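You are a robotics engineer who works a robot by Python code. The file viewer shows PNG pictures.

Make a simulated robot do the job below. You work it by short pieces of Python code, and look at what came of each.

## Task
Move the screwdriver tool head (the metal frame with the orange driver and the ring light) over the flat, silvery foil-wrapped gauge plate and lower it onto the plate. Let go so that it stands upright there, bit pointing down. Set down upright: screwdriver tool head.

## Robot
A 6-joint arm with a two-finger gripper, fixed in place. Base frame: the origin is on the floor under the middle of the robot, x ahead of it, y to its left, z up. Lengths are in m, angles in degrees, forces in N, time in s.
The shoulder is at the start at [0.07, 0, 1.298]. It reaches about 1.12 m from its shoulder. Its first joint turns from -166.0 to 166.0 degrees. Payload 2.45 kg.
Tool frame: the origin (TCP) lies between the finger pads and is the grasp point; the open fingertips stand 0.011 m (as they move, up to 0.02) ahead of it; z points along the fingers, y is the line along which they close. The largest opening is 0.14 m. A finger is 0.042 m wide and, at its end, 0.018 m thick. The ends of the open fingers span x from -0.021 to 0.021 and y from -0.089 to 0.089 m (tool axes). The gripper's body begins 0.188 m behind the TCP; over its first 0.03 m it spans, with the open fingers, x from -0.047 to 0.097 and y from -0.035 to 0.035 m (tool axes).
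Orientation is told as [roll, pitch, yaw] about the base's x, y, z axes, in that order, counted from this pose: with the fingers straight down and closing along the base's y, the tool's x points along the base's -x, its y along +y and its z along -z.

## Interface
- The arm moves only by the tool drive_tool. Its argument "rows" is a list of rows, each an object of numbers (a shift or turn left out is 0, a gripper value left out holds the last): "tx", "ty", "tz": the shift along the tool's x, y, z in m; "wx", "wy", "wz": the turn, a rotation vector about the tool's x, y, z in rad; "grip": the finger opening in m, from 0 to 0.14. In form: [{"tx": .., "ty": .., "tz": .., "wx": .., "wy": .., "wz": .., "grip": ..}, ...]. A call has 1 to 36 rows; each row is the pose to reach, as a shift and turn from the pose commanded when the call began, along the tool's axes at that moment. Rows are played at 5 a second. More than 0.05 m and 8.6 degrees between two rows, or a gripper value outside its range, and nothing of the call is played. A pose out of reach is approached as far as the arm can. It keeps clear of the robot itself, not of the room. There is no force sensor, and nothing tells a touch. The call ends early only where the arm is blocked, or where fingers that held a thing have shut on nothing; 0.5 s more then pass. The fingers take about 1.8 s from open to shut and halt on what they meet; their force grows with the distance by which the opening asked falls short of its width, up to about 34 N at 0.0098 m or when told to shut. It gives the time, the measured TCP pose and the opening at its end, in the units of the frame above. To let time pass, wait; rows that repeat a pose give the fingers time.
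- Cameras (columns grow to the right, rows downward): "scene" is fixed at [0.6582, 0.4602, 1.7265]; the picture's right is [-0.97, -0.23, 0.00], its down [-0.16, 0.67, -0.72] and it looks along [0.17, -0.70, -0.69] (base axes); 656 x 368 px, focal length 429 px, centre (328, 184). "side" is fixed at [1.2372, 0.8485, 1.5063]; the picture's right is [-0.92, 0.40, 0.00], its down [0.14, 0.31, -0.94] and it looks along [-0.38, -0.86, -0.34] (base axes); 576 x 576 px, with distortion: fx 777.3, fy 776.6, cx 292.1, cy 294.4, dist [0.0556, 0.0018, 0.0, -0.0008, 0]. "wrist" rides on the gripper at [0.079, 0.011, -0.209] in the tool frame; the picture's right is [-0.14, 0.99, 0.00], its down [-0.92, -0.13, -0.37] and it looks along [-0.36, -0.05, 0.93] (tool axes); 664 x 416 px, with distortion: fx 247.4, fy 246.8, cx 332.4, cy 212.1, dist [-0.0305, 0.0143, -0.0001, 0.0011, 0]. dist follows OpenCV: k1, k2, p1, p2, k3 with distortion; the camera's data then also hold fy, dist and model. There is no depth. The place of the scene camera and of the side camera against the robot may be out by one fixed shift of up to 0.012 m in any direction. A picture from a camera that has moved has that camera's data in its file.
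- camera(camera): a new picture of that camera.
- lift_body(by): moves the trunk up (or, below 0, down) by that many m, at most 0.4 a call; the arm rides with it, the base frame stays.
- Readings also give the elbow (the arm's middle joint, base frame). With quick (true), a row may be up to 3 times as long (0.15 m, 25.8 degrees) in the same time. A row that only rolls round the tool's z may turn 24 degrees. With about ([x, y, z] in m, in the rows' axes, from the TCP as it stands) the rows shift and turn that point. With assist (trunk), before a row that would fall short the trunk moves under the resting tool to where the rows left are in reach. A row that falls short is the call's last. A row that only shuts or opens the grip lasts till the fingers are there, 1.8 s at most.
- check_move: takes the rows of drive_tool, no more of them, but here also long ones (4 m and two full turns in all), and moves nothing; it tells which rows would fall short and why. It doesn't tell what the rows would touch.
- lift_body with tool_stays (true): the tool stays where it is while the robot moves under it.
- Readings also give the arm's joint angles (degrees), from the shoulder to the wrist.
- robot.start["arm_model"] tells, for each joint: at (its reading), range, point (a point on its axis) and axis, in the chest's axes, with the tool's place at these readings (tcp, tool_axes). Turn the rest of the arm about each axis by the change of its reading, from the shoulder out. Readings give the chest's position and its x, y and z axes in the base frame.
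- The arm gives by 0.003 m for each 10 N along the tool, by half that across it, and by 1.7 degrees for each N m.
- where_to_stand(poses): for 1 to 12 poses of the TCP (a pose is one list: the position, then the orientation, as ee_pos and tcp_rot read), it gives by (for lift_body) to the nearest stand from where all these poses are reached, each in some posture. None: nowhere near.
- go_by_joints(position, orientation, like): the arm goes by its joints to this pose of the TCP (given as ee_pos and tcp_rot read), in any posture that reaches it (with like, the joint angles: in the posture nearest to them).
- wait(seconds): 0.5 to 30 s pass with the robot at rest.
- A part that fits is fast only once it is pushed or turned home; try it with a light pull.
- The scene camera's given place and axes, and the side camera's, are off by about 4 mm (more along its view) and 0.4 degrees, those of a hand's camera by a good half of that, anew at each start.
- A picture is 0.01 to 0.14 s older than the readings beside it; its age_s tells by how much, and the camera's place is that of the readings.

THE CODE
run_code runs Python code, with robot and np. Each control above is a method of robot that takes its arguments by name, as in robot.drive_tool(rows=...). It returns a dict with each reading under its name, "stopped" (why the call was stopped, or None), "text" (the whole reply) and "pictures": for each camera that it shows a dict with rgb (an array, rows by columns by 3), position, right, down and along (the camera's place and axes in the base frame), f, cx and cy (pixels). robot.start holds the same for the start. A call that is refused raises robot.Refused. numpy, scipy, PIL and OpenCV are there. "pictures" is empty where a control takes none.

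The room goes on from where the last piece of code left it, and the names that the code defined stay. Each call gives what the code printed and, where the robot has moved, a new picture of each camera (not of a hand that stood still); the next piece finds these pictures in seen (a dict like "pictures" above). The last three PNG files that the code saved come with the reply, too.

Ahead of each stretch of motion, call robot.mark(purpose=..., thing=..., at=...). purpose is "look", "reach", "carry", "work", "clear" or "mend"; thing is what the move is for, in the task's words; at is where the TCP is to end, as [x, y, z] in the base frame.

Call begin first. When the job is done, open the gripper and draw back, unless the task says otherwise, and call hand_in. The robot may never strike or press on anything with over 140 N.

Request:
begin()

```text
The code runs in /workdir/runs/start0.
time_s: 0.0
ee_pos: [0.4117, -0.4708, 1.3027]
tcp_rot: [0.1, 0.0, 0.0]
opening: 0.1399
joint angles: [54.0, 23.0, 0.0, 79.3, 0.0, 77.7, -54.0]
elbow: [0.1886, -0.1634, 1.6649]
trunk travel left (down, up): [-0.108, 0.122]
chest position: [0.0408, 0.0014, 1.2983]
chest axes: [[1.0, -0.0002, 0.0], [0.0002, 1.0, 0.0], [0.0, 0.0, 1.0]]
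at 0 s; pictures: scene, wrist, side
```

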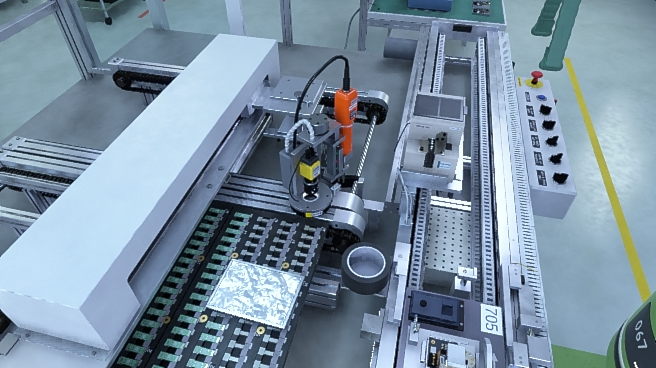

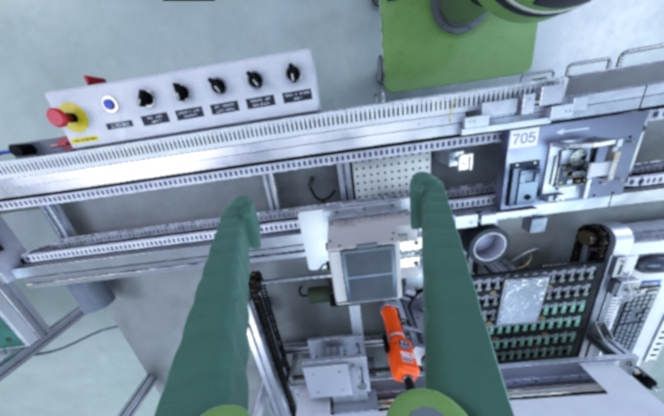

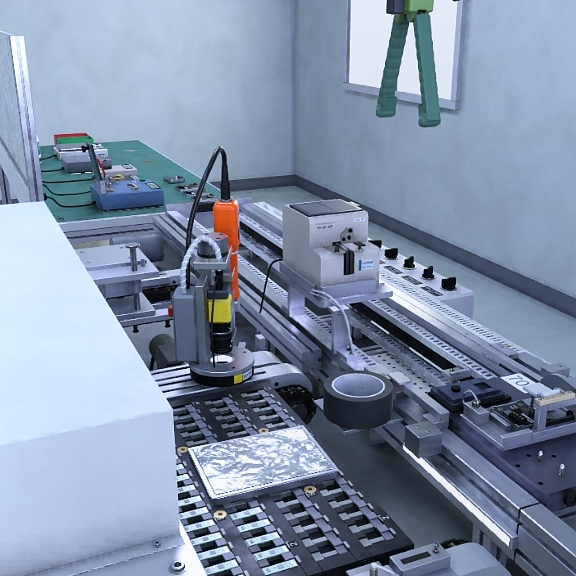

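```python
from PIL import Image
import cv2, json
S=robot.start
for k,v in S.items():
    if k!='pictures': print(k,v)
for n,p in S['pictures'].items():
    print(n,{k:(v if k!='rgb' else v.shape) for k,v in p.items()})
def crop(p,box,sc,name):
    im=Image.fromarray(np.asarray(p['rgb']).astype(np.uint8)).crop(box)
    im=im.resize((im.width*sc,im.height*sc),Image.LANCZOS); im.save(name)
P=S['pictures']
crop(P['scene'],(240,40,400,240),6,'a.png')
crop(P['side'],(140,130,300,410),5,'b.png')
crop(P['wrist'],(330,230,570,416),5,'c.png')
```

```text
stopped None
text time_s: 0.0
ee_pos: [0.4117, -0.4708, 1.3027]
tcp_rot: [0.1, 0.0, 0.0]
opening: 0.1399
joint angles: [54.0, 23.0, 0.0, 79.3, 0.0, 77.7, -54.0]
elbow: [0.1886, -0.1634, 1.6649]
trunk travel left (down, up): [-0.108, 0.122]
chest position: [0.0408, 0.0014, 1.2983]
chest axes: [[1.0, -0.0002, 0.0], [0.0002, 1.0, 0.0], [0.0, 0.0, 1.0]]
time_s 0.0
ee_pos [0.4117, -0.4708, 1.3027]
tcp_rot [0.1, 0.0, 0.0]
opening 0.1399
joint angles [54.0, 23.0, 0.0, 79.3, 0.0, 77.7, -54.0]
elbow [0.1886, -0.1634, 1.6649]
trunk travel left (down, up) [-0.108, 0.122]
chest position [0.0408, 0.0014, 1.2983]
chest axes [[1.0, -0.0002, 0.0], [0.0002, 1.0, 0.0], [0.0, 0.0, 1.0]]
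arm_model {'at': [53.98, 23.02, 0.0, 79.26, 0.0, 77.72, -53.96], 'range': [[-164.0, 164.0], [-84.0, 118.0], [0.0, 0.0], [2.0, 147.0], [-164.0, 164.0], [-115.0, 115.0], [-172.0, 172.0]], 'point': [[0.03, 0.0, -0.175], [0.03, 0.0, 0.0], [0.0587, -0.0395, 0.1149], [0.1473, -0.1614, 0.3672], [0.223, -0.2654, 0.3802], [0.373, -0.4717, 0.3247], [0.373, -0.4717, 0.2547]], 'axis': [[0.0, 0.0, -1.0], [0.8088, 0.5881, 0.0], [0.0, 0.0, 0.0], [0.8088, 0.5881, 0.0], [0.5746, -0.7903, -0.2126], [0.8088, 0.5881, -0.0001], [0.0, 0.0, -1.0]], 'slides': [False, False, False, False, False, False, False], 'tcp': [0.373, -0.4717, 0.0047], 'tool_axes': [[-1.0, 0.0002, 0.0], [0.0002, 1.0, 0.0], [0.0, 0.0, -1.0]]}
scene {'position': array([0.6582, 0.4602, 1.7265]), 'right': array([-0.9728, -0.2315,  0.    ]), 'down': array([-0.1598,  0.6715, -0.7235]), 'along': array([ 0.1675, -0.7039, -0.6903]), 'f': 429.0, 'cx': 328.0, 'cy': 184.0, 'age_s': 0.096, 'rgb': (368, 656, 3)}
wrist {'position': array([ 0.3348, -0.4605,  1.5118]), 'right': array([1.385e-01, 9.903e-01, 7.000e-04]), 'down': array([ 0.9204, -0.129 ,  0.3692]), 'along': array([ 0.3656, -0.0506, -0.9294]), 'f': 247.4, 'cx': 332.4, 'cy': 212.1, 'fy': 246.8, 'dist': array([-0.0305,  0.0143, -0.0001,  0.0011,  0.    ]), 'model': 'radial', 'age_s': 0.021, 'rgb': (416, 664, 3)}
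side {'position': array([1.2372, 0.8485, 1.5063]), 'right': array([-0.9166,  0.3999,  0.    ]), 'down': array([ 0.1371,  0.3143, -0.9394]), 'along': array([-0.3756, -0.861 , -0.3429]), 'f': 777.3, 'cx': 292.1, 'cy': 294.4, 'fy': 776.6, 'dist': array([ 0.0556,  0.0018,  0.    , -0.0008,  0.    ]), 'model': 'radial', 'age_s': 0.073, 'rgb': (576, 576, 3)}
at 0 s; pictures: a.png, b.png, c.png
```

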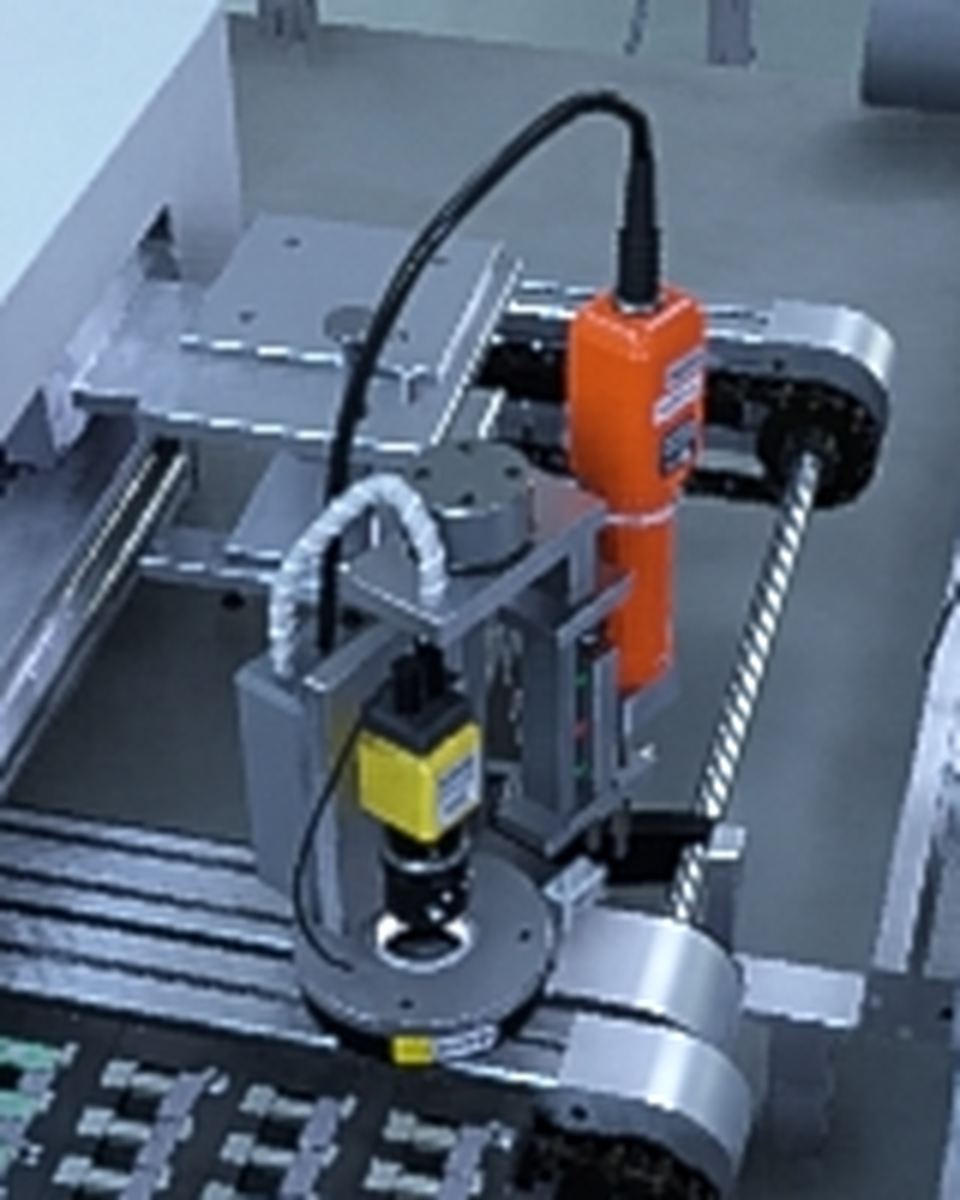

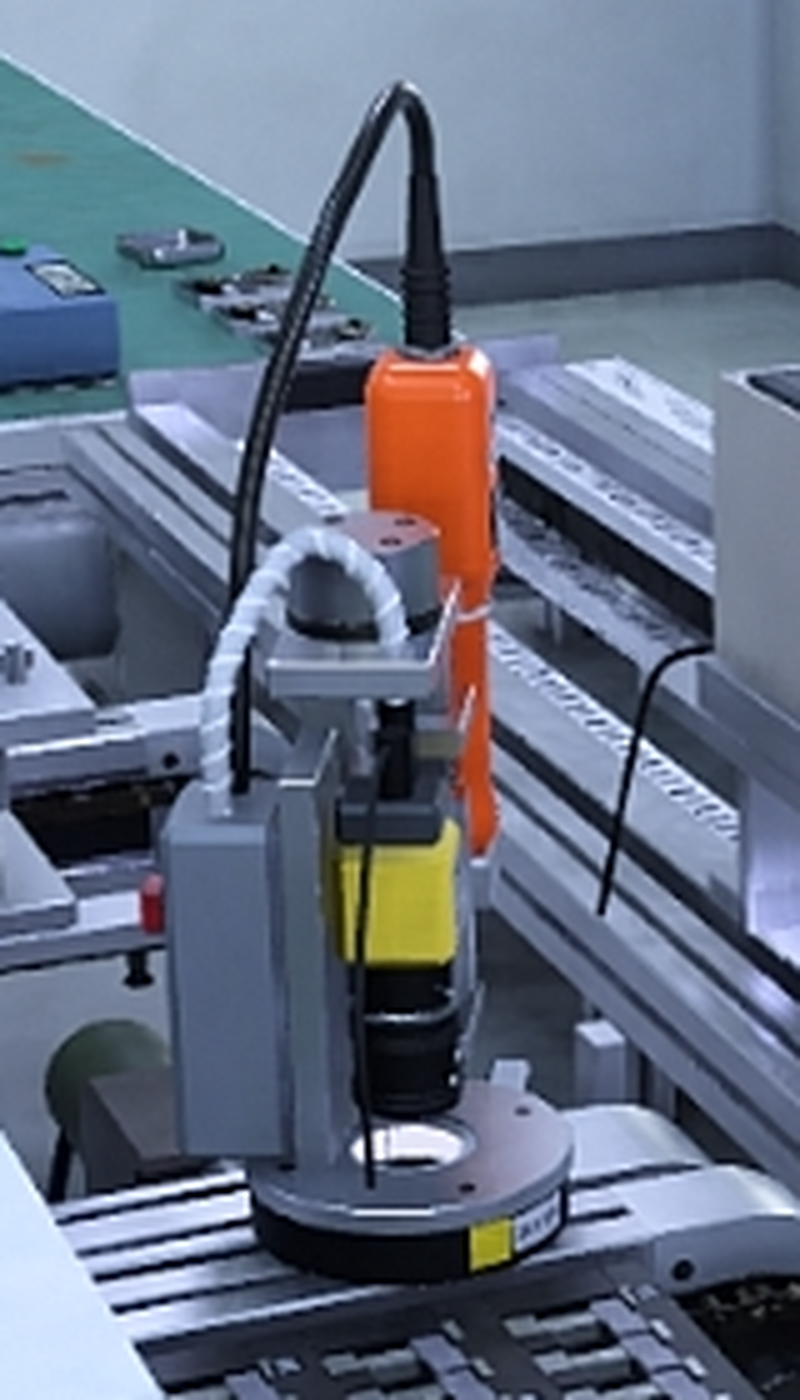

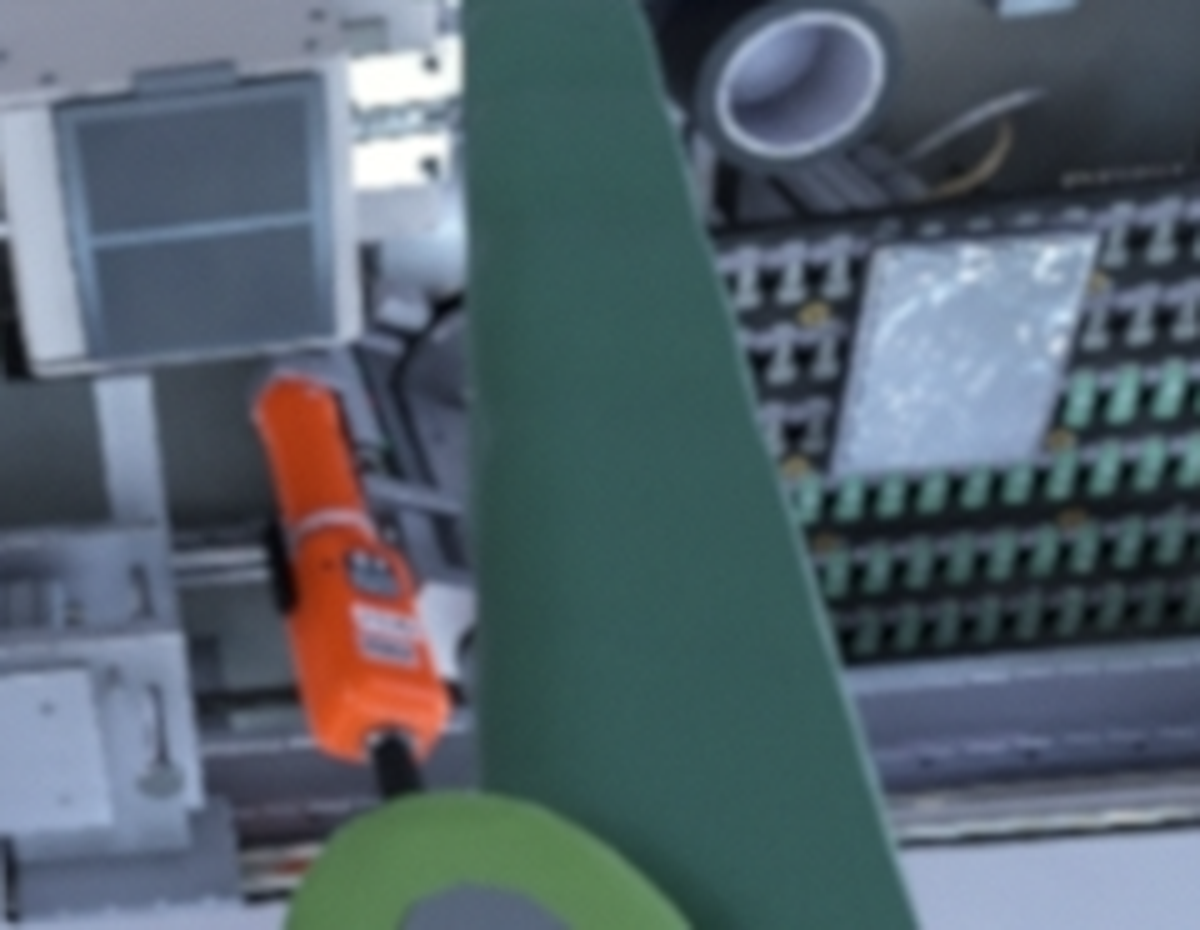

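```python
def Kd(p):
    K=np.array([[p['f'],0,p['cx']],[0,p.get('fy',p['f']),p['cy']],[0,0,1.]])
    d=np.array(p.get('dist',np.zeros(5)),float)
    return K,d
def Rm(p): return np.array([p['right'],p['down'],p['along']],float)
def ray(p,u,v):
    K,d=Kd(p)
    x=cv2.undistortPoints(np.array([[[u,v]]],float),K,d)[0,0]
    r=Rm(p).T@np.array([x[0],x[1],1]); return np.array(p['position'],float),r/np.linalg.norm(r)
def proj(p,X):
    K,d=Kd(p); X=np.atleast_2d(np.array(X,float))
    c=(X-np.array(p['position']))@Rm(p).T
    return cv2.projectPoints(c,np.zeros(3),np.zeros(3),K,d)[0][:,0]
def tri(*obs):
    A=np.zeros((3,3));b=np.zeros(3)
    for p,u,v in obs:
        o,r=ray(p,u,v);M=np.eye(3)-np.outer(r,r);A+=M;b+=M@o
    X=np.linalg.solve(A,b)
    return X.round(4),[ (proj(p,X)[0]-[u,v]).round(1).tolist() for p,u,v in obs]
def onz(p,u,v,z):
    o,r=ray(p,u,v);return (o+r*(z-o[2])/r[2]).round(4)
sc,sd,wr=P['scene'],P['side'],P['wrist']
A=lambda x,y:(sc,240+x/6-.5,40+y/6-.5)
B=lambda x,y:(sd,140+x/5-.5,130+y/5-.5)
C=lambda x,y:(wr,330+x/5-.5,230+y/5-.5)
print('driver top',tri(A(638,300),B(430,352),C(388,745)))
print('driver top',tri(A(638,300),B(430,352)))
print('cable top',tri(A(605,98),B(400,88)))
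print('flange top',tri(A(468,477),B(368,530)))
print('ring hole',tri(A(423,938),B(410,1143)))
print('ring yellow',tri(A(412,1050),B(490,1243)))
print('plate corner near right',tri(A(438,622),B(430,668)))
print('plate corner near left',tri(A(340,568),B(272,662)))
print('plate corner far right',tri(A(605,508),B(457,580)))
print('white loop top',tri(A(385,488),B(315,540)))
print('yellow corner bottom',tri(A(433,842),B(453,962)))
crop(sc,(190,240,330,345),7,'a.png')
crop(sd,(170,405,360,525),6,'b.png')
crop(wr,(470,255,580,345),8,'c.png')
```

```text
driver top (array([ 0.8182, -0.3874,  1.2014]), [[-0.2, 1.0], [1.9, 1.0], [-0.9, 3.1]])
driver top (array([ 0.8193, -0.393 ,  1.2014]), [[-0.1, -0.3], [0.3, 0.3]])
cable top (array([ 0.8313, -0.3769,  1.293 ]), [[-0.4, -1.0], [0.8, 1.1]])
flange top (array([ 0.8678, -0.3166,  1.1635]), [[-0.2, -0.3], [0.3, 0.4]])
ring hole (array([ 0.8772, -0.2625,  0.9692]), [[-0.4, -0.7], [0.9, 0.9]])
ring yellow (array([ 0.8684, -0.2129,  0.9543]), [[-0.2, -0.4], [0.5, 0.5]])
plate corner near right (array([ 0.8662, -0.2654,  1.1324]), [[0.1, 0.2], [-0.2, -0.2]])
plate corner near left (array([ 0.9108, -0.2879,  1.1333]), [[0.0, 0.1], [-0.1, -0.1]])
plate corner far right (array([ 0.8235, -0.3567,  1.1297]), [[-0.4, -0.7], [0.7, 0.8]])
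white loop top (array([ 0.8932, -0.2933,  1.1696]), [[-0.0, -0.1], [0.0, 0.1]])
yellow corner bottom (array([ 0.8665, -0.2478,  1.0379]), [[-0.1, -0.3], [0.3, 0.4]])
at 0 s; pictures: a.png, b.png, c.png
```

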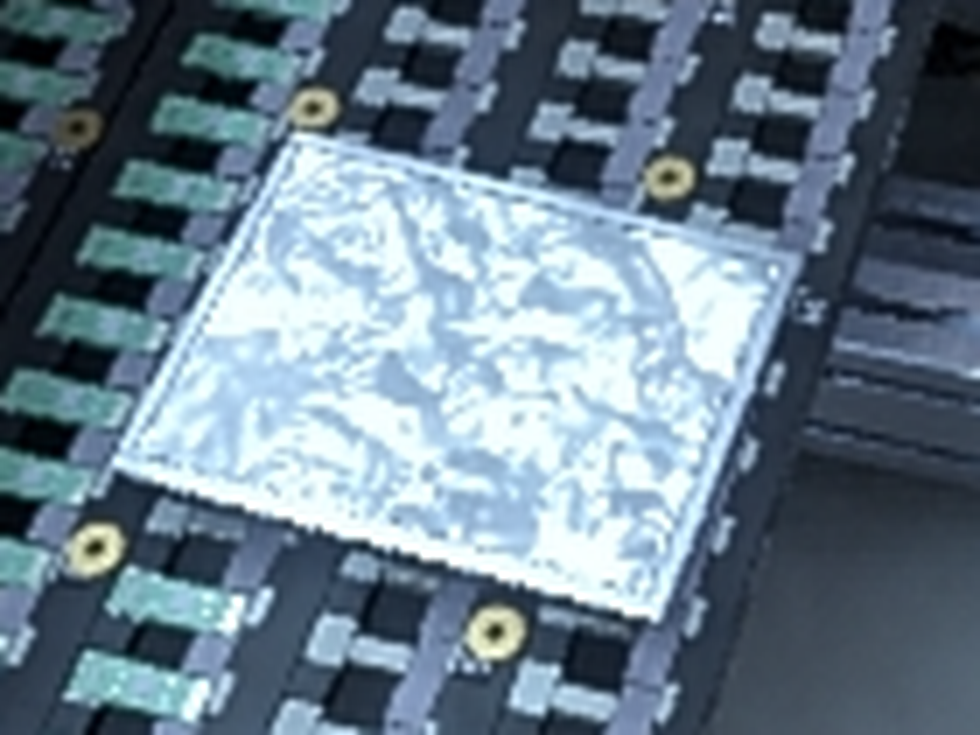

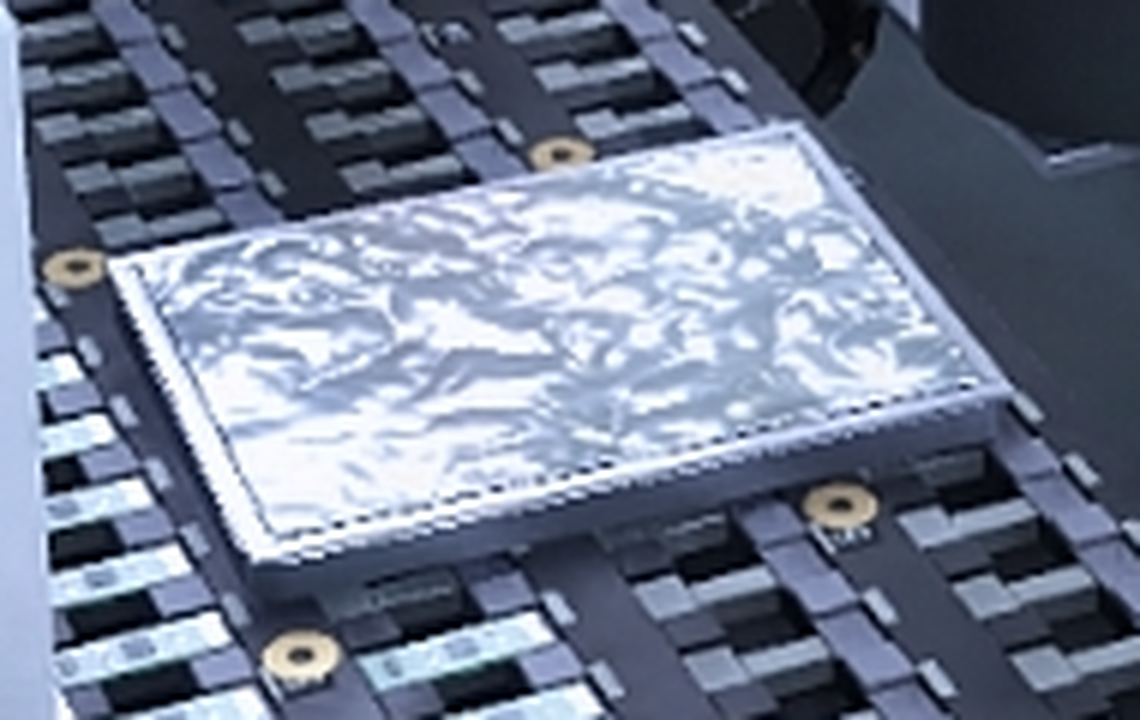

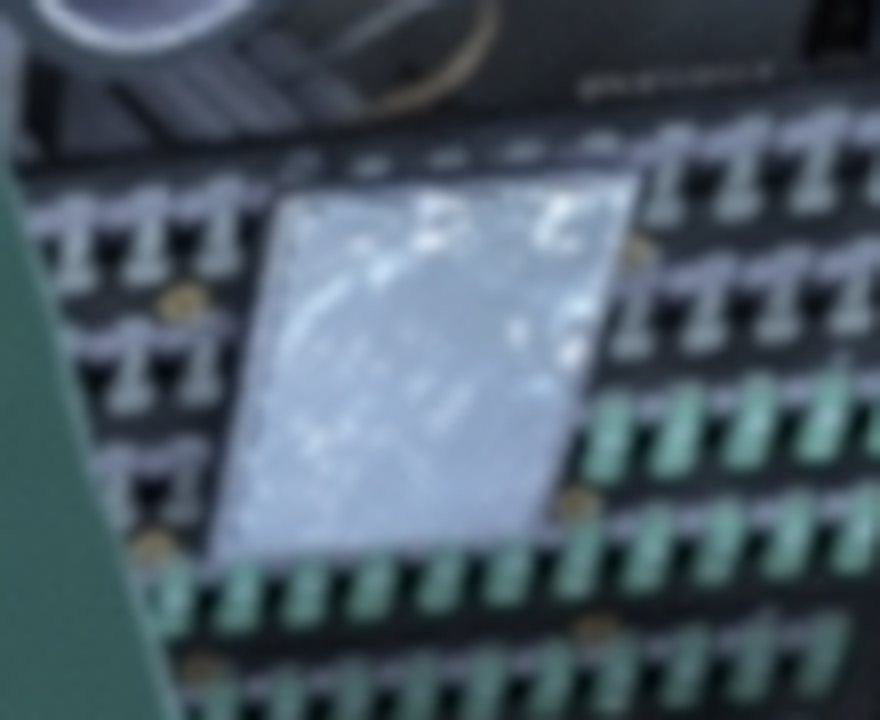

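```python
A2=lambda x,y:(sc,190+x/7-.5,240+y/7-.5)
B2=lambda x,y:(sd,170+x/6-.5,405+y/6-.5)
C2=lambda x,y:(wr,470+x/8-.5,255+y/8-.5)
pts={'c_farleft':((293,133),(107,262),(210,565)),
'c_farright':((803,255),(797,122),(280,195)),
'c_nearright':((660,620),(1015,392),(640,172)),
'c_nearleft':((110,468),(247,565),(542,542)),
'w1':((313,107),(76,267),(153,548)),
'w2':((669,177),(562,154),(183,301)),
'w3':((495,632),(841,505),(636,252)),
'w4':((95,549),(301,655),(577,503))}
for k,(a,b,c) in pts.items():
    print(k,tri(A2(*a),B2(*b)),tri(A2(*a),B2(*b),C2(*c)))
# fingers
crop(sc,(510,0,610,80),8,'a.png')
crop(sd,(360,0,470,140),6,'b.png')
crop(sc,(130,0,530,368),3,'c.png')
for y in(-.08,.08):
    print(proj(sc,[0.4117,-0.4708+y,1.2917]),proj(sd,[0.4117,-0.4708+y,1.2917]),proj(wr,[0.4117,-0.4708+y,1.2917]))
```

```text
c_farleft (array([ 0.9998, -0.0491,  0.9501]), [[-0.0, -0.1], [0.0, 0.1]]) (array([ 0.9986, -0.0499,  0.9478]), [[0.8, 0.4], [0.8, 1.1], [-0.1, 1.2]])
c_farright (array([ 0.8311, -0.0438,  0.9493]), [[-0.2, -0.5], [0.5, 0.5]]) (array([ 0.8287, -0.0444,  0.9468]), [[1.0, 0.2], [1.9, 1.5], [-0.4, 1.8]])
c_nearright (array([0.8367, 0.0817, 0.9508]), [[-0.2, -0.4], [0.5, 0.4]]) (array([0.8348, 0.0801, 0.9475]), [[1.1, -0.1], [1.2, 1.6], [-0.1, 1.3]])
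c_nearleft (array([1.0059, 0.0728, 0.949 ]), [[-0.1, -0.3], [0.3, 0.3]]) (array([1.0045, 0.0736, 0.9481]), [[0.5, 0.4], [1.7, 1.0], [-0.3, 1.2]])
w1 (array([ 1.0023, -0.0673,  0.9393]), [[-0.0, -0.1], [0.0, 0.1]]) (array([ 1.0003, -0.0663,  0.9378]), [[0.7, 0.9], [1.7, 1.1], [-0.4, 1.7]])
w2 (array([ 0.8821, -0.0679,  0.94  ]), [[-0.1, -0.3], [0.3, 0.3]]) (array([ 0.8798, -0.0676,  0.9379]), [[0.9, 0.5], [1.9, 1.3], [-0.5, 1.8]])
w3 (array([0.8824, 0.0914, 0.9411]), [[-0.1, -0.2], [0.3, 0.2]]) (array([0.8799, 0.0919, 0.9393]), [[1.2, 0.7], [2.2, 1.2], [-0.6, 1.9]])
w4 (array([1.0021, 0.094 , 0.9408]), [[-0.0, -0.1], [0.1, 0.1]]) (array([1.0002, 0.0938, 0.9381]), [[1.2, 0.7], [1.6, 1.5], [-0.2, 1.7]])
[[537.45780891  40.37268236]] [[388.8238007  122.02589103]] [[250.44792975 213.30601718]]
[[546.43328658  75.24485024]] [[432.48006274 132.583075  ]] [[418.04163125 191.18375656]]
at 0 s; pictures: a.png, b.png, c.png
```

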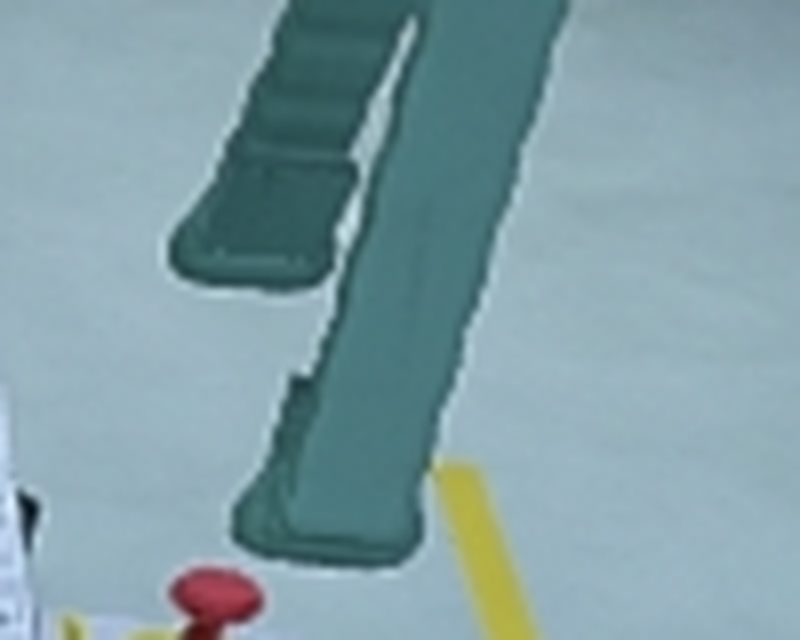

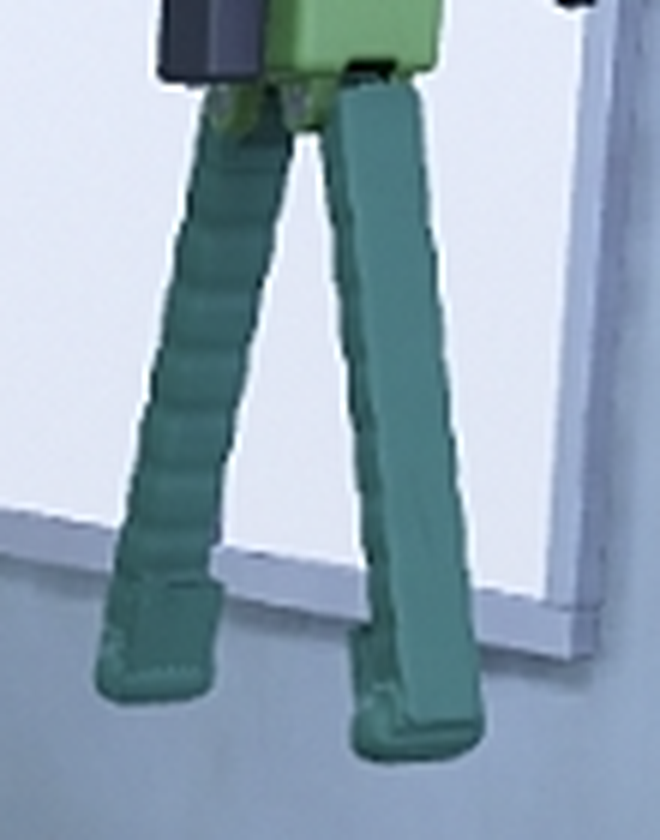

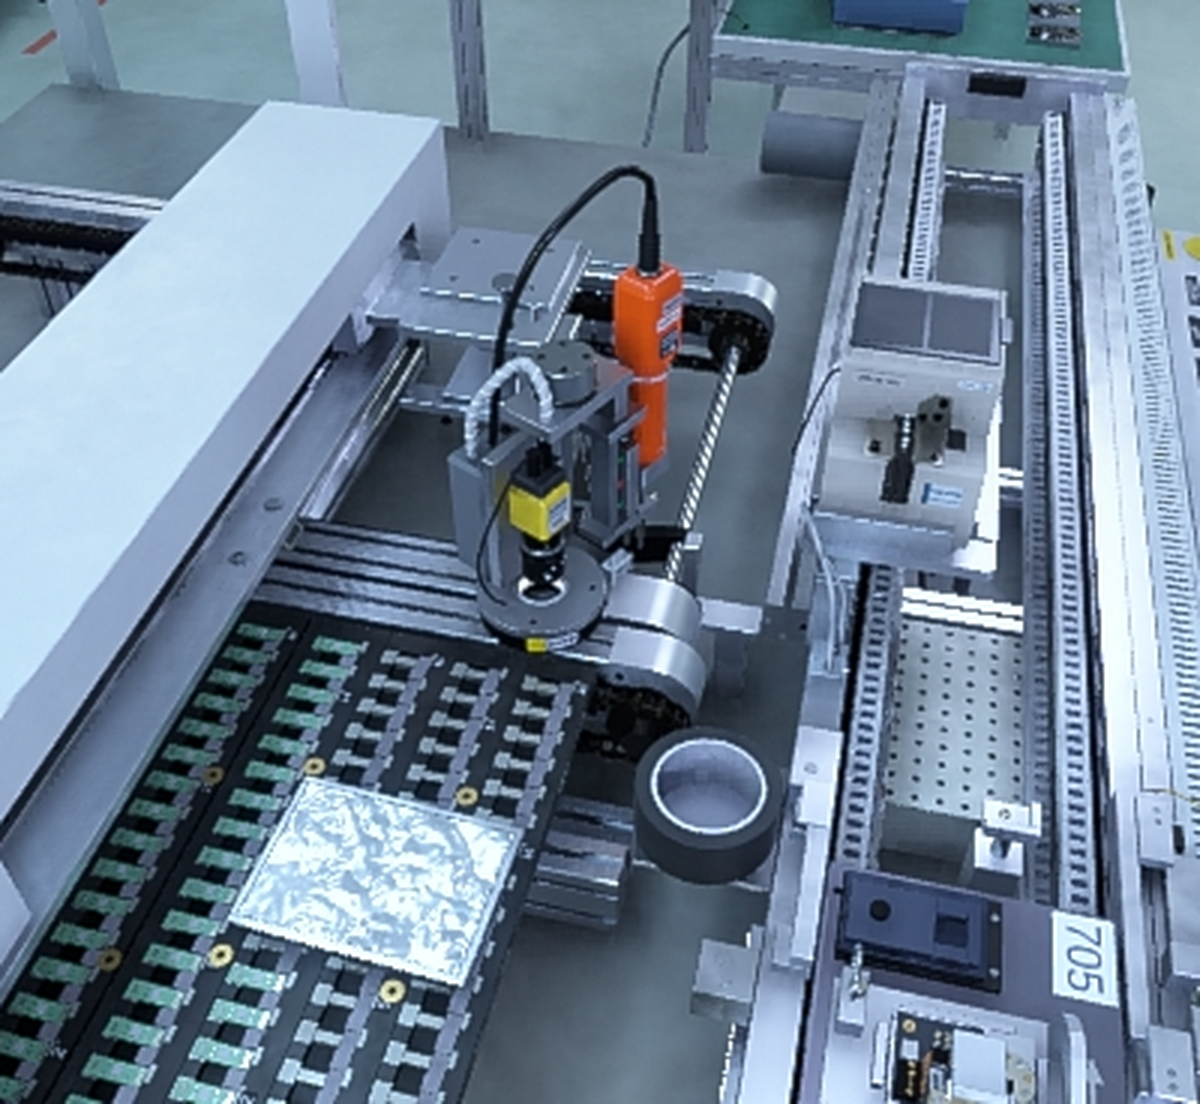

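```python
print(tri((sc,510+250/8-.5,272/8-.5),(sd,360+155/6-.5,695/6-.5)),tri((sc,510+330/8-.5,550/8-.5),(sd,360+420/6-.5,755/6-.5)))
def avg(name,n=8):
    ps=[robot.camera(camera=name)['pictures'][name] for i in range(n)]
    p=dict(ps[0]); p['rgb']=np.mean([q['rgb'] for q in ps],0); return p
sc0=avg('scene');sd0=avg('side');wr0=avg('wrist')
crop(sc0,(270,100,370,225),10,'a.png')
crop(sd0,(160,220,270,395),7,'b.png')
from scipy.interpolate import interp1d
def dense(pl,n=400):
    pl=np.array(pl,float);s=np.r_[0,np.cumsum(np.linalg.norm(np.diff(pl,axis=0),axis=1))]
    return interp1d(s,pl,axis=0)(np.linspace(0,s[-1],n))
O=np.array([0.8675,-0.320,0]);th=np.radians(-25.5)
V=np.array([np.cos(th),np.sin(th),0]);U=np.array([-np.sin(th),np.cos(th),0])
loc=lambda X:np.array([(X-O)@U,(X-O)@V,X[2]]).round(4)
def curve(a,b):
    bd=dense(b);out=[]
    for q in a:
        rs=[tri(A(*q),B(*r)) for r in bd]
        e=[np.linalg.norm(np.array(r[1])-[[-0.2,-0.4],[0.4,0.4]]) for r in rs];i=np.argmin(e)
        print(q,bd[i].round(),rs[i][0],loc(rs[i][0]),round(e[i],2));out.append(rs[i][0])
    return np.array(out)
cab=curve([(560,115),(500,165),(440,230),(395,300),(362,370),(342,440),(333,500),(328,580),(326,645)],[(400,88),(370,130),(335,210),(300,310),(270,400),(250,490),(241,580),(240,700),(240,790)])
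print()
wh=curve([(283,670),(283,600),(310,545),(345,505)],[(218,815),(218,690),(240,620),(275,565),(315,540)])
wh2=curve([(415,515),(432,570),(430,610)],[(315,540),(360,565),(390,610),(397,650),(397,790)])
for k,X in dict(driver=[0.8193,-0.393,1.2014],ring=[0.8772,-0.2625,0.9692],fl=[0.8678,-0.3166,1.1635],c1=[0.8662,-0.2654,1.1324],c2=[0.9108,-0.2879,1.1333],c3=[0.8235,-0.3567,1.1297]).items(): print(k,loc(np.array(X)))
for z in(1.0,.98,.96,.95,.94,.93): print(z,(proj(sc,[0.8193,-0.393,z])[0]+.5-[240,40])*6,(proj(sd,[0.8193,-0.393,z])[0]+.5-[140,130])*5)
```

```text
(array([ 0.406 , -0.5729,  1.3007]), [[-0.4, -0.8], [0.7, 0.8]]) (array([ 0.4054, -0.4085,  1.3008]), [[-0.6, -1.0], [0.9, 0.9]])
(560, 115) [396.  94.] [ 0.8416 -0.3523  1.2965] [-0.0403 -0.0095  1.2965] 0.14
(500, 165) [364. 143.] [ 0.8587 -0.3338  1.2849] [-0.0162 -0.002   1.2849] 0.14
(440, 230) [335. 211.] [ 0.8755 -0.3139  1.2683] [0.0089 0.0046 1.2683] 0.1
(395, 300) [305. 295.] [ 0.8896 -0.303   1.2449] [0.0249 0.0126 1.2449] 0.1
(362, 370) [272. 393.] [ 0.9023 -0.3004  1.2157] [0.0327 0.023  1.2157] 0.1
(342, 440) [250. 493.] [ 0.9113 -0.2998  1.1846] [0.0371 0.0308 1.1846] 0.1
(333, 500) [241. 577.] [ 0.9158 -0.2981  1.1581] [0.0406 0.0342 1.1581] 0.1
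(328, 580) [240. 689.] [ 0.9188 -0.2949  1.1223] [0.0447 0.0355 1.1223] 0.1
(326, 645) [240. 783.] [ 0.9208 -0.2929  1.0916] [0.0474 0.0364 1.0916] 0.1

(283, 670) [218. 810.] [ 0.9332 -0.2758  1.09  ] [0.0682 0.0403 1.09  ] 0.1
(283, 600) [218. 706.] [ 0.9312 -0.277   1.1238] [0.0662 0.039  1.1238] 0.1
(310, 545) [237. 629.] [ 0.9216 -0.285   1.1455] [0.0549 0.0338 1.1455] 0.1
(345, 505) [275. 565.] [ 0.9077 -0.2881  1.1638] [0.0461 0.0226 1.1638] 0.14
(415, 515) [350. 560.] [ 0.8819 -0.2914  1.1616] [3.2000e-02 7.0000e-04 1.1616e+00] 0.1
(432, 570) [391. 614.] [ 0.8727 -0.2804  1.1457] [ 0.038  -0.0124  1.1457] 0.0
(430, 610) [397. 663.] [ 0.8727 -0.2755  1.1307] [ 0.0424 -0.0145  1.1307] 0.1
driver [-0.0866 -0.0121  1.2014]
ring [ 0.0561 -0.016   0.9692]
fl [ 0.0032 -0.0012  1.1635]
c1 [ 0.0487 -0.0247  1.1324]
c2 [0.0476 0.0253 1.1333]
c3 [-0.0521 -0.0239  1.1297]
1.0 [624.00996058 700.47361669] [447.81775246 902.56267304]
0.98 [622.88638048 735.07524744] [449.34155262 954.08750577]
0.96 [621.78962254 768.85086647] [ 450.84357076 1005.11932549]
0.95 [621.25100352 785.43810985] [ 451.58656893 1030.45347283]
0.94 [620.71873763 801.8297028 ] [ 452.32430853 1055.66806999]
0.93 [620.19271314 818.02908664] [ 453.05684988 1080.76431264]
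at 0 s; pictures: a.png, b.png
```

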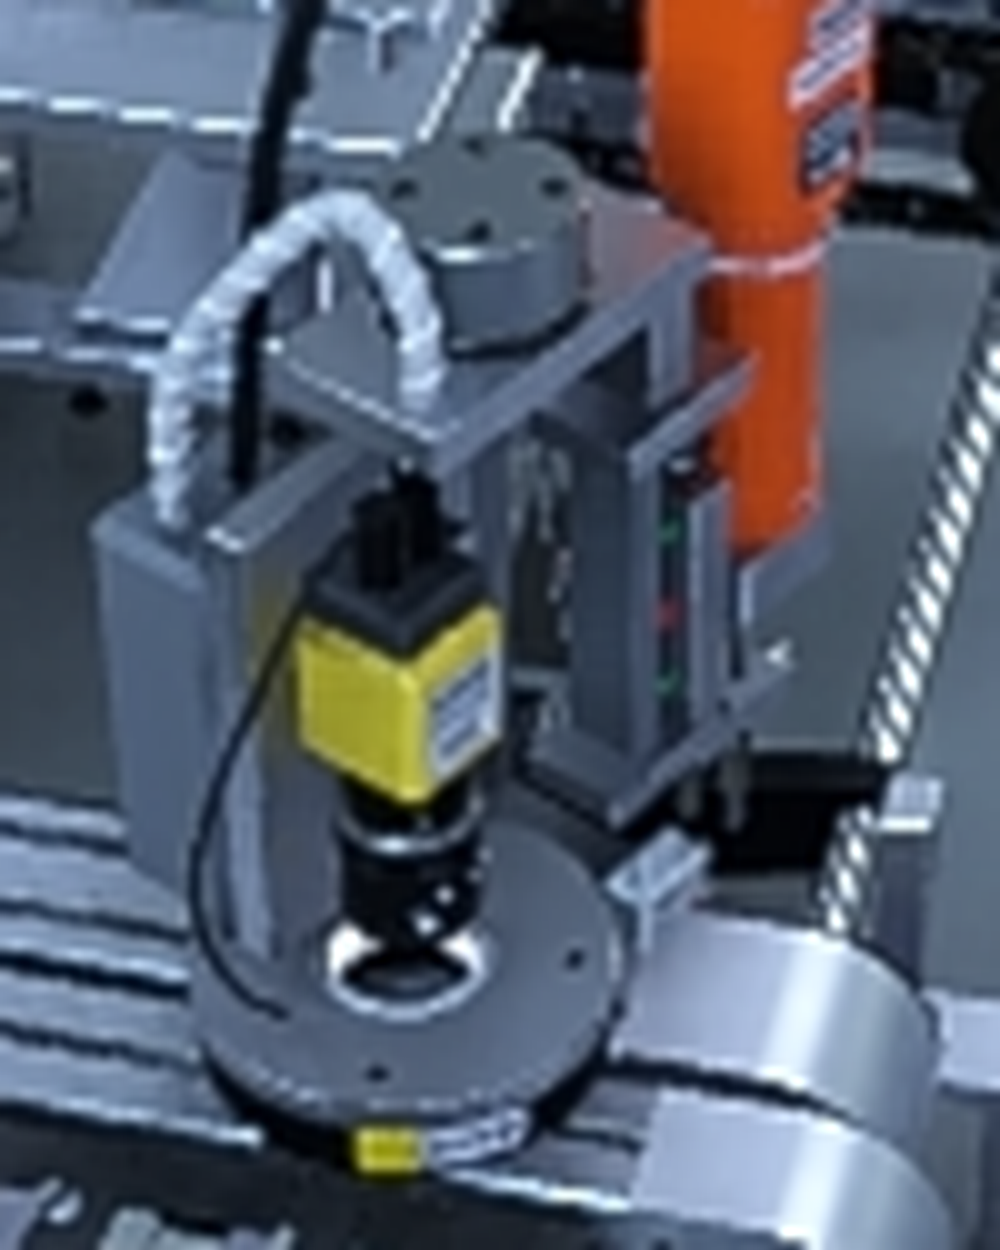

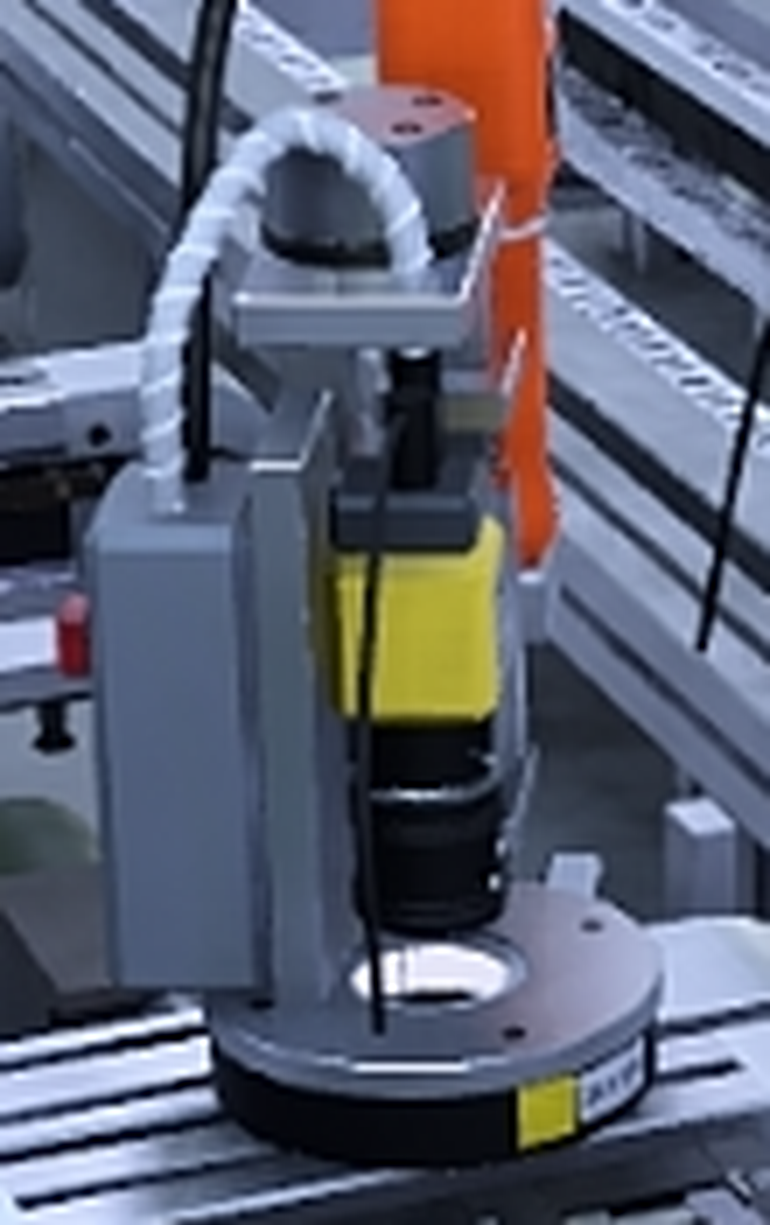

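```python
A3=lambda x,y:(sc,270+x/10-.5,100+y/10-.5)
B3=lambda x,y:(sd,160+x/7-.5,220+y/7-.5)
def T(n,*o):
    X,e=tri(*o);print(n,X,loc(X),e);return X
T('light thing',A3(660,875),B3(575,872))
T('post',A3(912,800),B3(700,815))
T('fl hole near',A3(478,233),B3(406,127))
T('fl hole right',A3(555,186),B3(428,101))
T('fl hole far',A3(476,147),B3(327,97))
T('ring hole1',A3(377,1073),B3(514,1033))
T('ring hole2',A3(574,958),B3(592,925))
T('vplate top corner',A3(238,545),B3(300,466))
T('box corner',A3(95,535),B3(97,545))
T('slide top far',A3(750,362),B3(523,335))
T('slide top near',A3(632,452),B3(503,398))
T('slide bot far',A3(785,672),B3(536,748))
T('slide bot near',A3(612,808),B3(515,835))
T('yellow bl',A3(303,735),B3(342,715))
T('yellow br',A3(415,803),B3(492,718))
T('yellow tr',A3(408,668),B3(490,555))
crop(sd0,(250,180,420,440),5,'b.png')
crop(sc0,(330,80,490,310),5,'a.png')
for a in (0,15,30,45,60,75,90):
    print(a,robot.where_to_stand(poses=[[0.87,-0.31,1.14,0,-a,-25],[0.91,-0.03,1.15,0,-a,-25]])['text'])
```

```text
light thing [ 0.8236 -0.3132  0.9643] [-0.0128 -0.0426  0.9643] [[-0.4, -0.8], [0.9, 0.9]]
post [ 0.7678 -0.3736  0.9469] [-0.0913 -0.0669  0.9469] [[-0.3, -0.5], [0.6, 0.6]]
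fl hole near [ 0.8649 -0.303   1.163 ] [ 0.0142 -0.0097  1.163 ] [[-0.2, -0.4], [0.3, 0.4]]
fl hole right [ 0.8523 -0.3251  1.1624] [-0.0111 -0.0115  1.1624] [[-0.1, -0.2], [0.2, 0.3]]
fl hole far [ 0.8736 -0.3353  1.163 ] [-0.0112  0.0121  1.163 ] [[-0.1, -0.3], [0.3, 0.3]]
ring hole1 [ 0.8726 -0.222   0.9707] [ 0.0906 -0.0376  0.9707] [[-0.1, -0.3], [0.3, 0.3]]
ring hole2 [ 0.8355 -0.2714  0.9705] [ 0.0301 -0.0498  0.9705] [[-0.1, -0.3], [0.3, 0.3]]
vplate top corner [ 0.9089 -0.2528  1.1036] [0.0785 0.0084 1.1036] [[-0.0, -0.0], [0.0, 0.1]]
box corner [ 0.9507 -0.2711  1.0845] [0.08   0.054  1.0845] [[-0.1, -0.2], [0.2, 0.3]]
slide top far [ 0.8146 -0.3702  1.0862] [-0.0681 -0.0261  1.0862] [[-0.2, -0.3], [0.3, 0.4]]
slide top near [ 0.8347 -0.3292  1.0855] [-0.0224 -0.0256  1.0855] [[-0.1, -0.2], [0.2, 0.2]]
slide bot far [ 0.8064 -0.3939  0.9655] [-0.093  -0.0233  0.9655] [[-0.0, -0.1], [0.1, 0.1]]
slide bot near [ 0.8373 -0.3219  0.9746] [-0.0147 -0.0264  0.9746] [[-0.1, -0.1], [0.1, 0.1]]
yellow bl [ 0.899  -0.2617  1.0392] [0.0662 0.0033 1.0392] [[0.0, 0.1], [-0.1, -0.1]]
yellow br [ 0.8677 -0.2466  1.0385] [ 0.0663 -0.0314  1.0385] [[-0.1, -0.2], [0.2, 0.2]]
yellow tr [ 0.8677 -0.2469  1.079 ] [ 0.0661 -0.0313  1.079 ] [[0.1, 0.3], [-0.3, -0.3]]
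0 by: None
15 by: None
30 by: 0.1
45 by: 0.0
60 by: 0.0
75 by: 0.0
90 by: 0.0
at 0 s; pictures: scene, wrist, side, b.png, a.png
```

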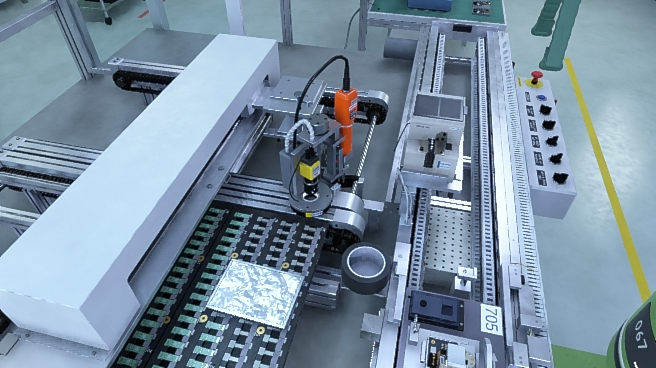

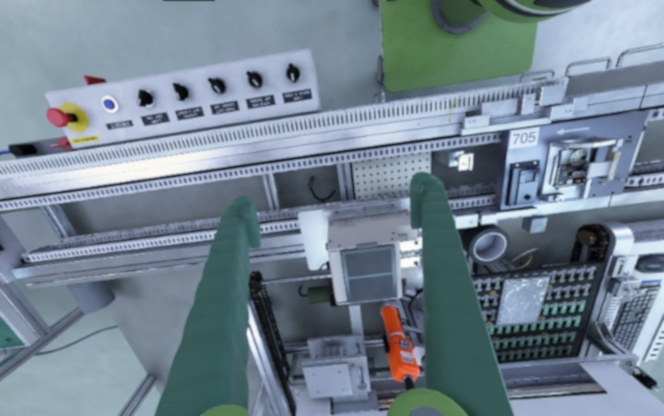

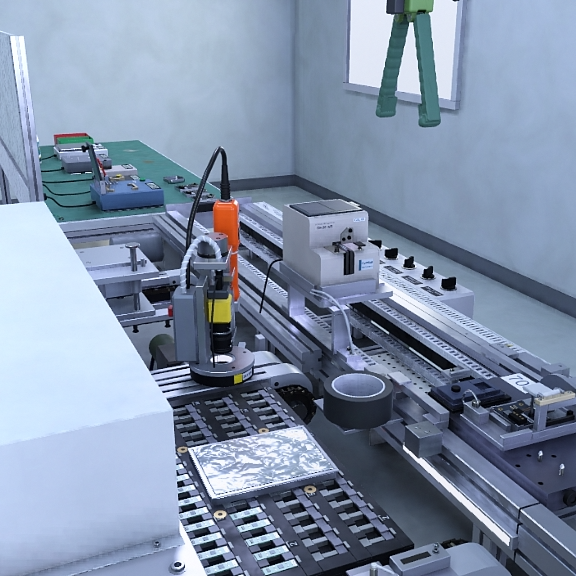

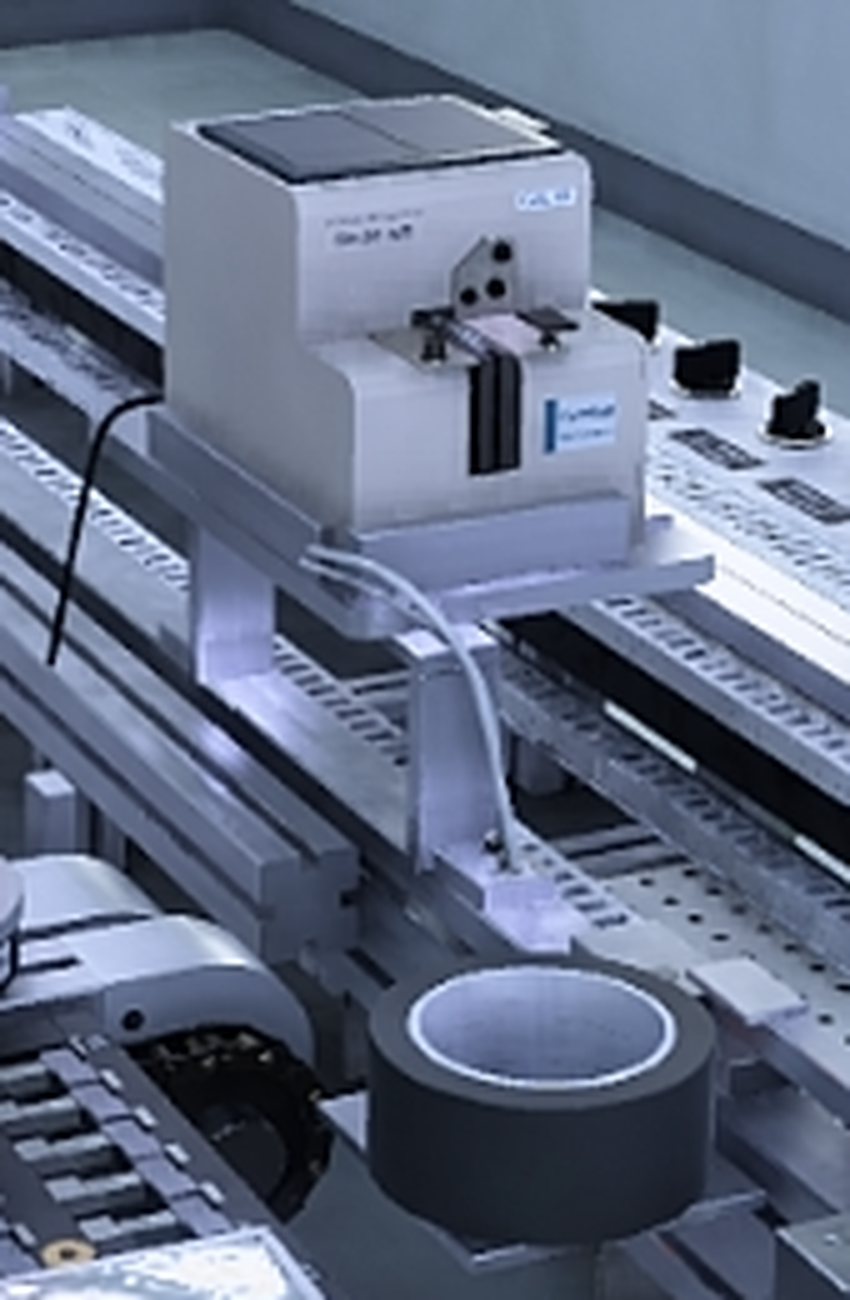

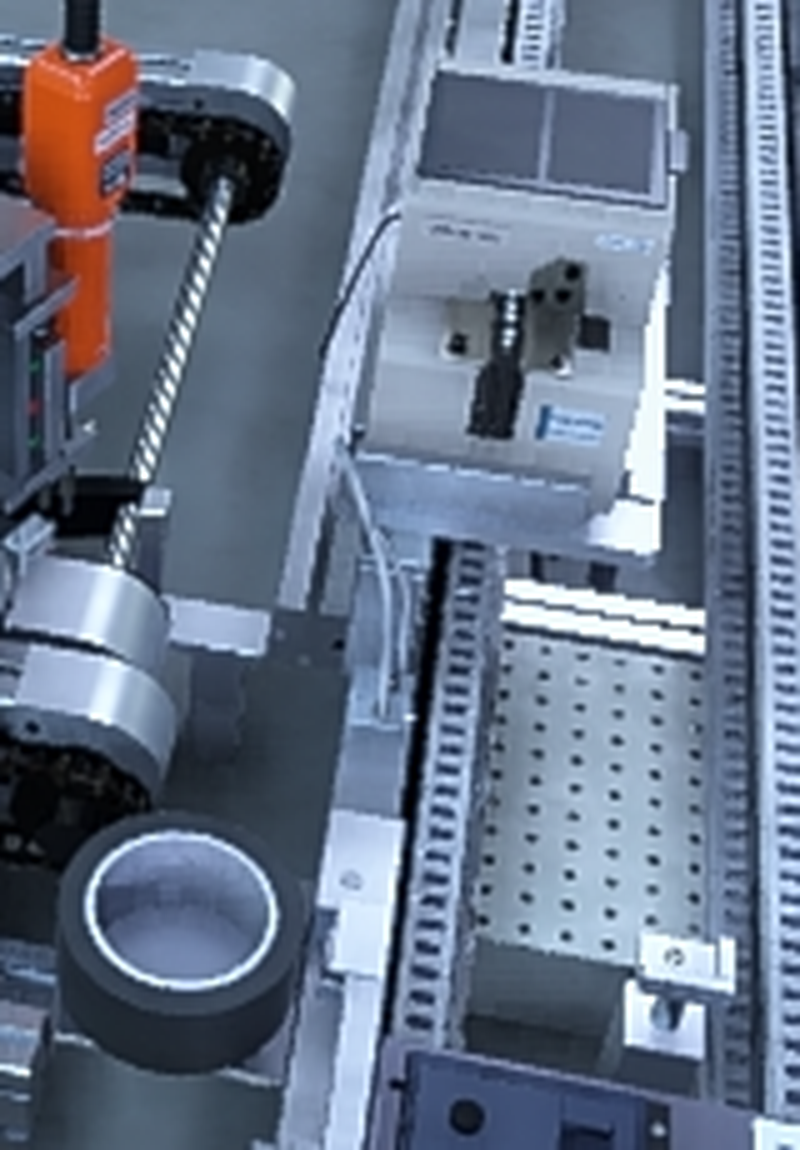

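```python
A4=lambda x,y:(sc,330+x/5-.5,80+y/5-.5)
B4=lambda x,y:(sd,250+x/5-.5,180+y/5-.5)
T('feeder near left',A4(415,178),B4(290,182))
T('feeder near right',A4(667,205),B4(563,152))
T('feeder far left',A4(440,70),B4(197,125))
T('tape',A4(182,910),B4(541,1027))
T('cover corner',(sc,276,41),(sd,44,201))
T('cover corner2',(sc,81,311),(sd,172,410))
from scipy.spatial.transform import Rotation as Ro, Slerp
R0=np.diag([-1.,1,-1])
def Rof(rpy): return Ro.from_euler('xyz',rpy,degrees=True).as_matrix()@R0
def rpy(R): return Ro.from_matrix(R@R0.T).as_euler('xyz',degrees=True)
cmd=[np.array([0.4127,-0.4705,1.3028]),Rof([0,0,0])]
def mkrows(poses,grips=None):
    p0,Rc=cmd;rows=[]
    for i,(p,R) in enumerate(poses):
        t=Rc.T@(p-p0);w=Ro.from_matrix(Rc.T@R).as_rotvec()
        r=dict(tx=t[0],ty=t[1],tz=t[2],wx=w[0],wy=w[1],wz=w[2])
        if grips is not None and grips[i] is not None: r['grip']=grips[i]
        rows.append({k:float(v) for k,v in r.items()})
    return rows
def line(p1,R1,n,ease=True):
    p0,Rc=cmd;sl=Slerp([0,1],Ro.from_matrix([Rc,R1]));out=[]
    for i in range(1,n+1):
        s=i/n
        if ease: s=0.5*s+0.5*(s*s*(3-2*s))
        out.append((p0+(np.array(p1)-p0)*s,sl(min(s,1)).as_matrix()))
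    return out
def go(poses,grips=None,**k):
    r=robot.drive_tool(rows=mkrows(poses,grips),**k)
    cmd[0],cmd[1]=poses[-1][0].copy(),poses[-1][1].copy()
    print(r['text']);return r
ps=line([0.70,-0.30,1.24],Rof([0,-40,-20]),10)
print(robot.check_move(rows=mkrows(ps))['text'])
p,R=ps[-1];print(p+R@[0.079,0.011,-0.209])
```

```text
feeder near left [ 0.6613 -0.3972  1.155 ] [-0.1585 -0.1529  1.155 ] [[-0.5, -1.0], [1.0, 1.0]]
feeder near right [ 0.5465 -0.4029  1.154 ] [-0.213 -0.254  1.154] [[-0.4, -0.8], [0.8, 0.8]]
feeder far left [ 0.6574 -0.4925  1.1553] [-0.2461 -0.1154  1.1553] [[-0.3, -0.7], [0.7, 0.7]]
tape [ 0.7086 -0.105   0.9594] [ 0.1256 -0.236   0.9594] [[-0.4, -0.8], [0.9, 0.7]]
cover corner [ 1.0856 -0.6734  1.1623] [-0.2251  0.349   1.1623] [[-0.3, -0.6], [0.5, 0.8]]
cover corner2 [1.0842 0.2271 1.1626] [ 0.5871 -0.0399  1.1626] [[-0.5, -1.1], [1.3, 1.3]]
every row is in reach
[ 0.5206536  -0.22301729  1.34932307]
at 0 s; pictures: scene, wrist, side
```

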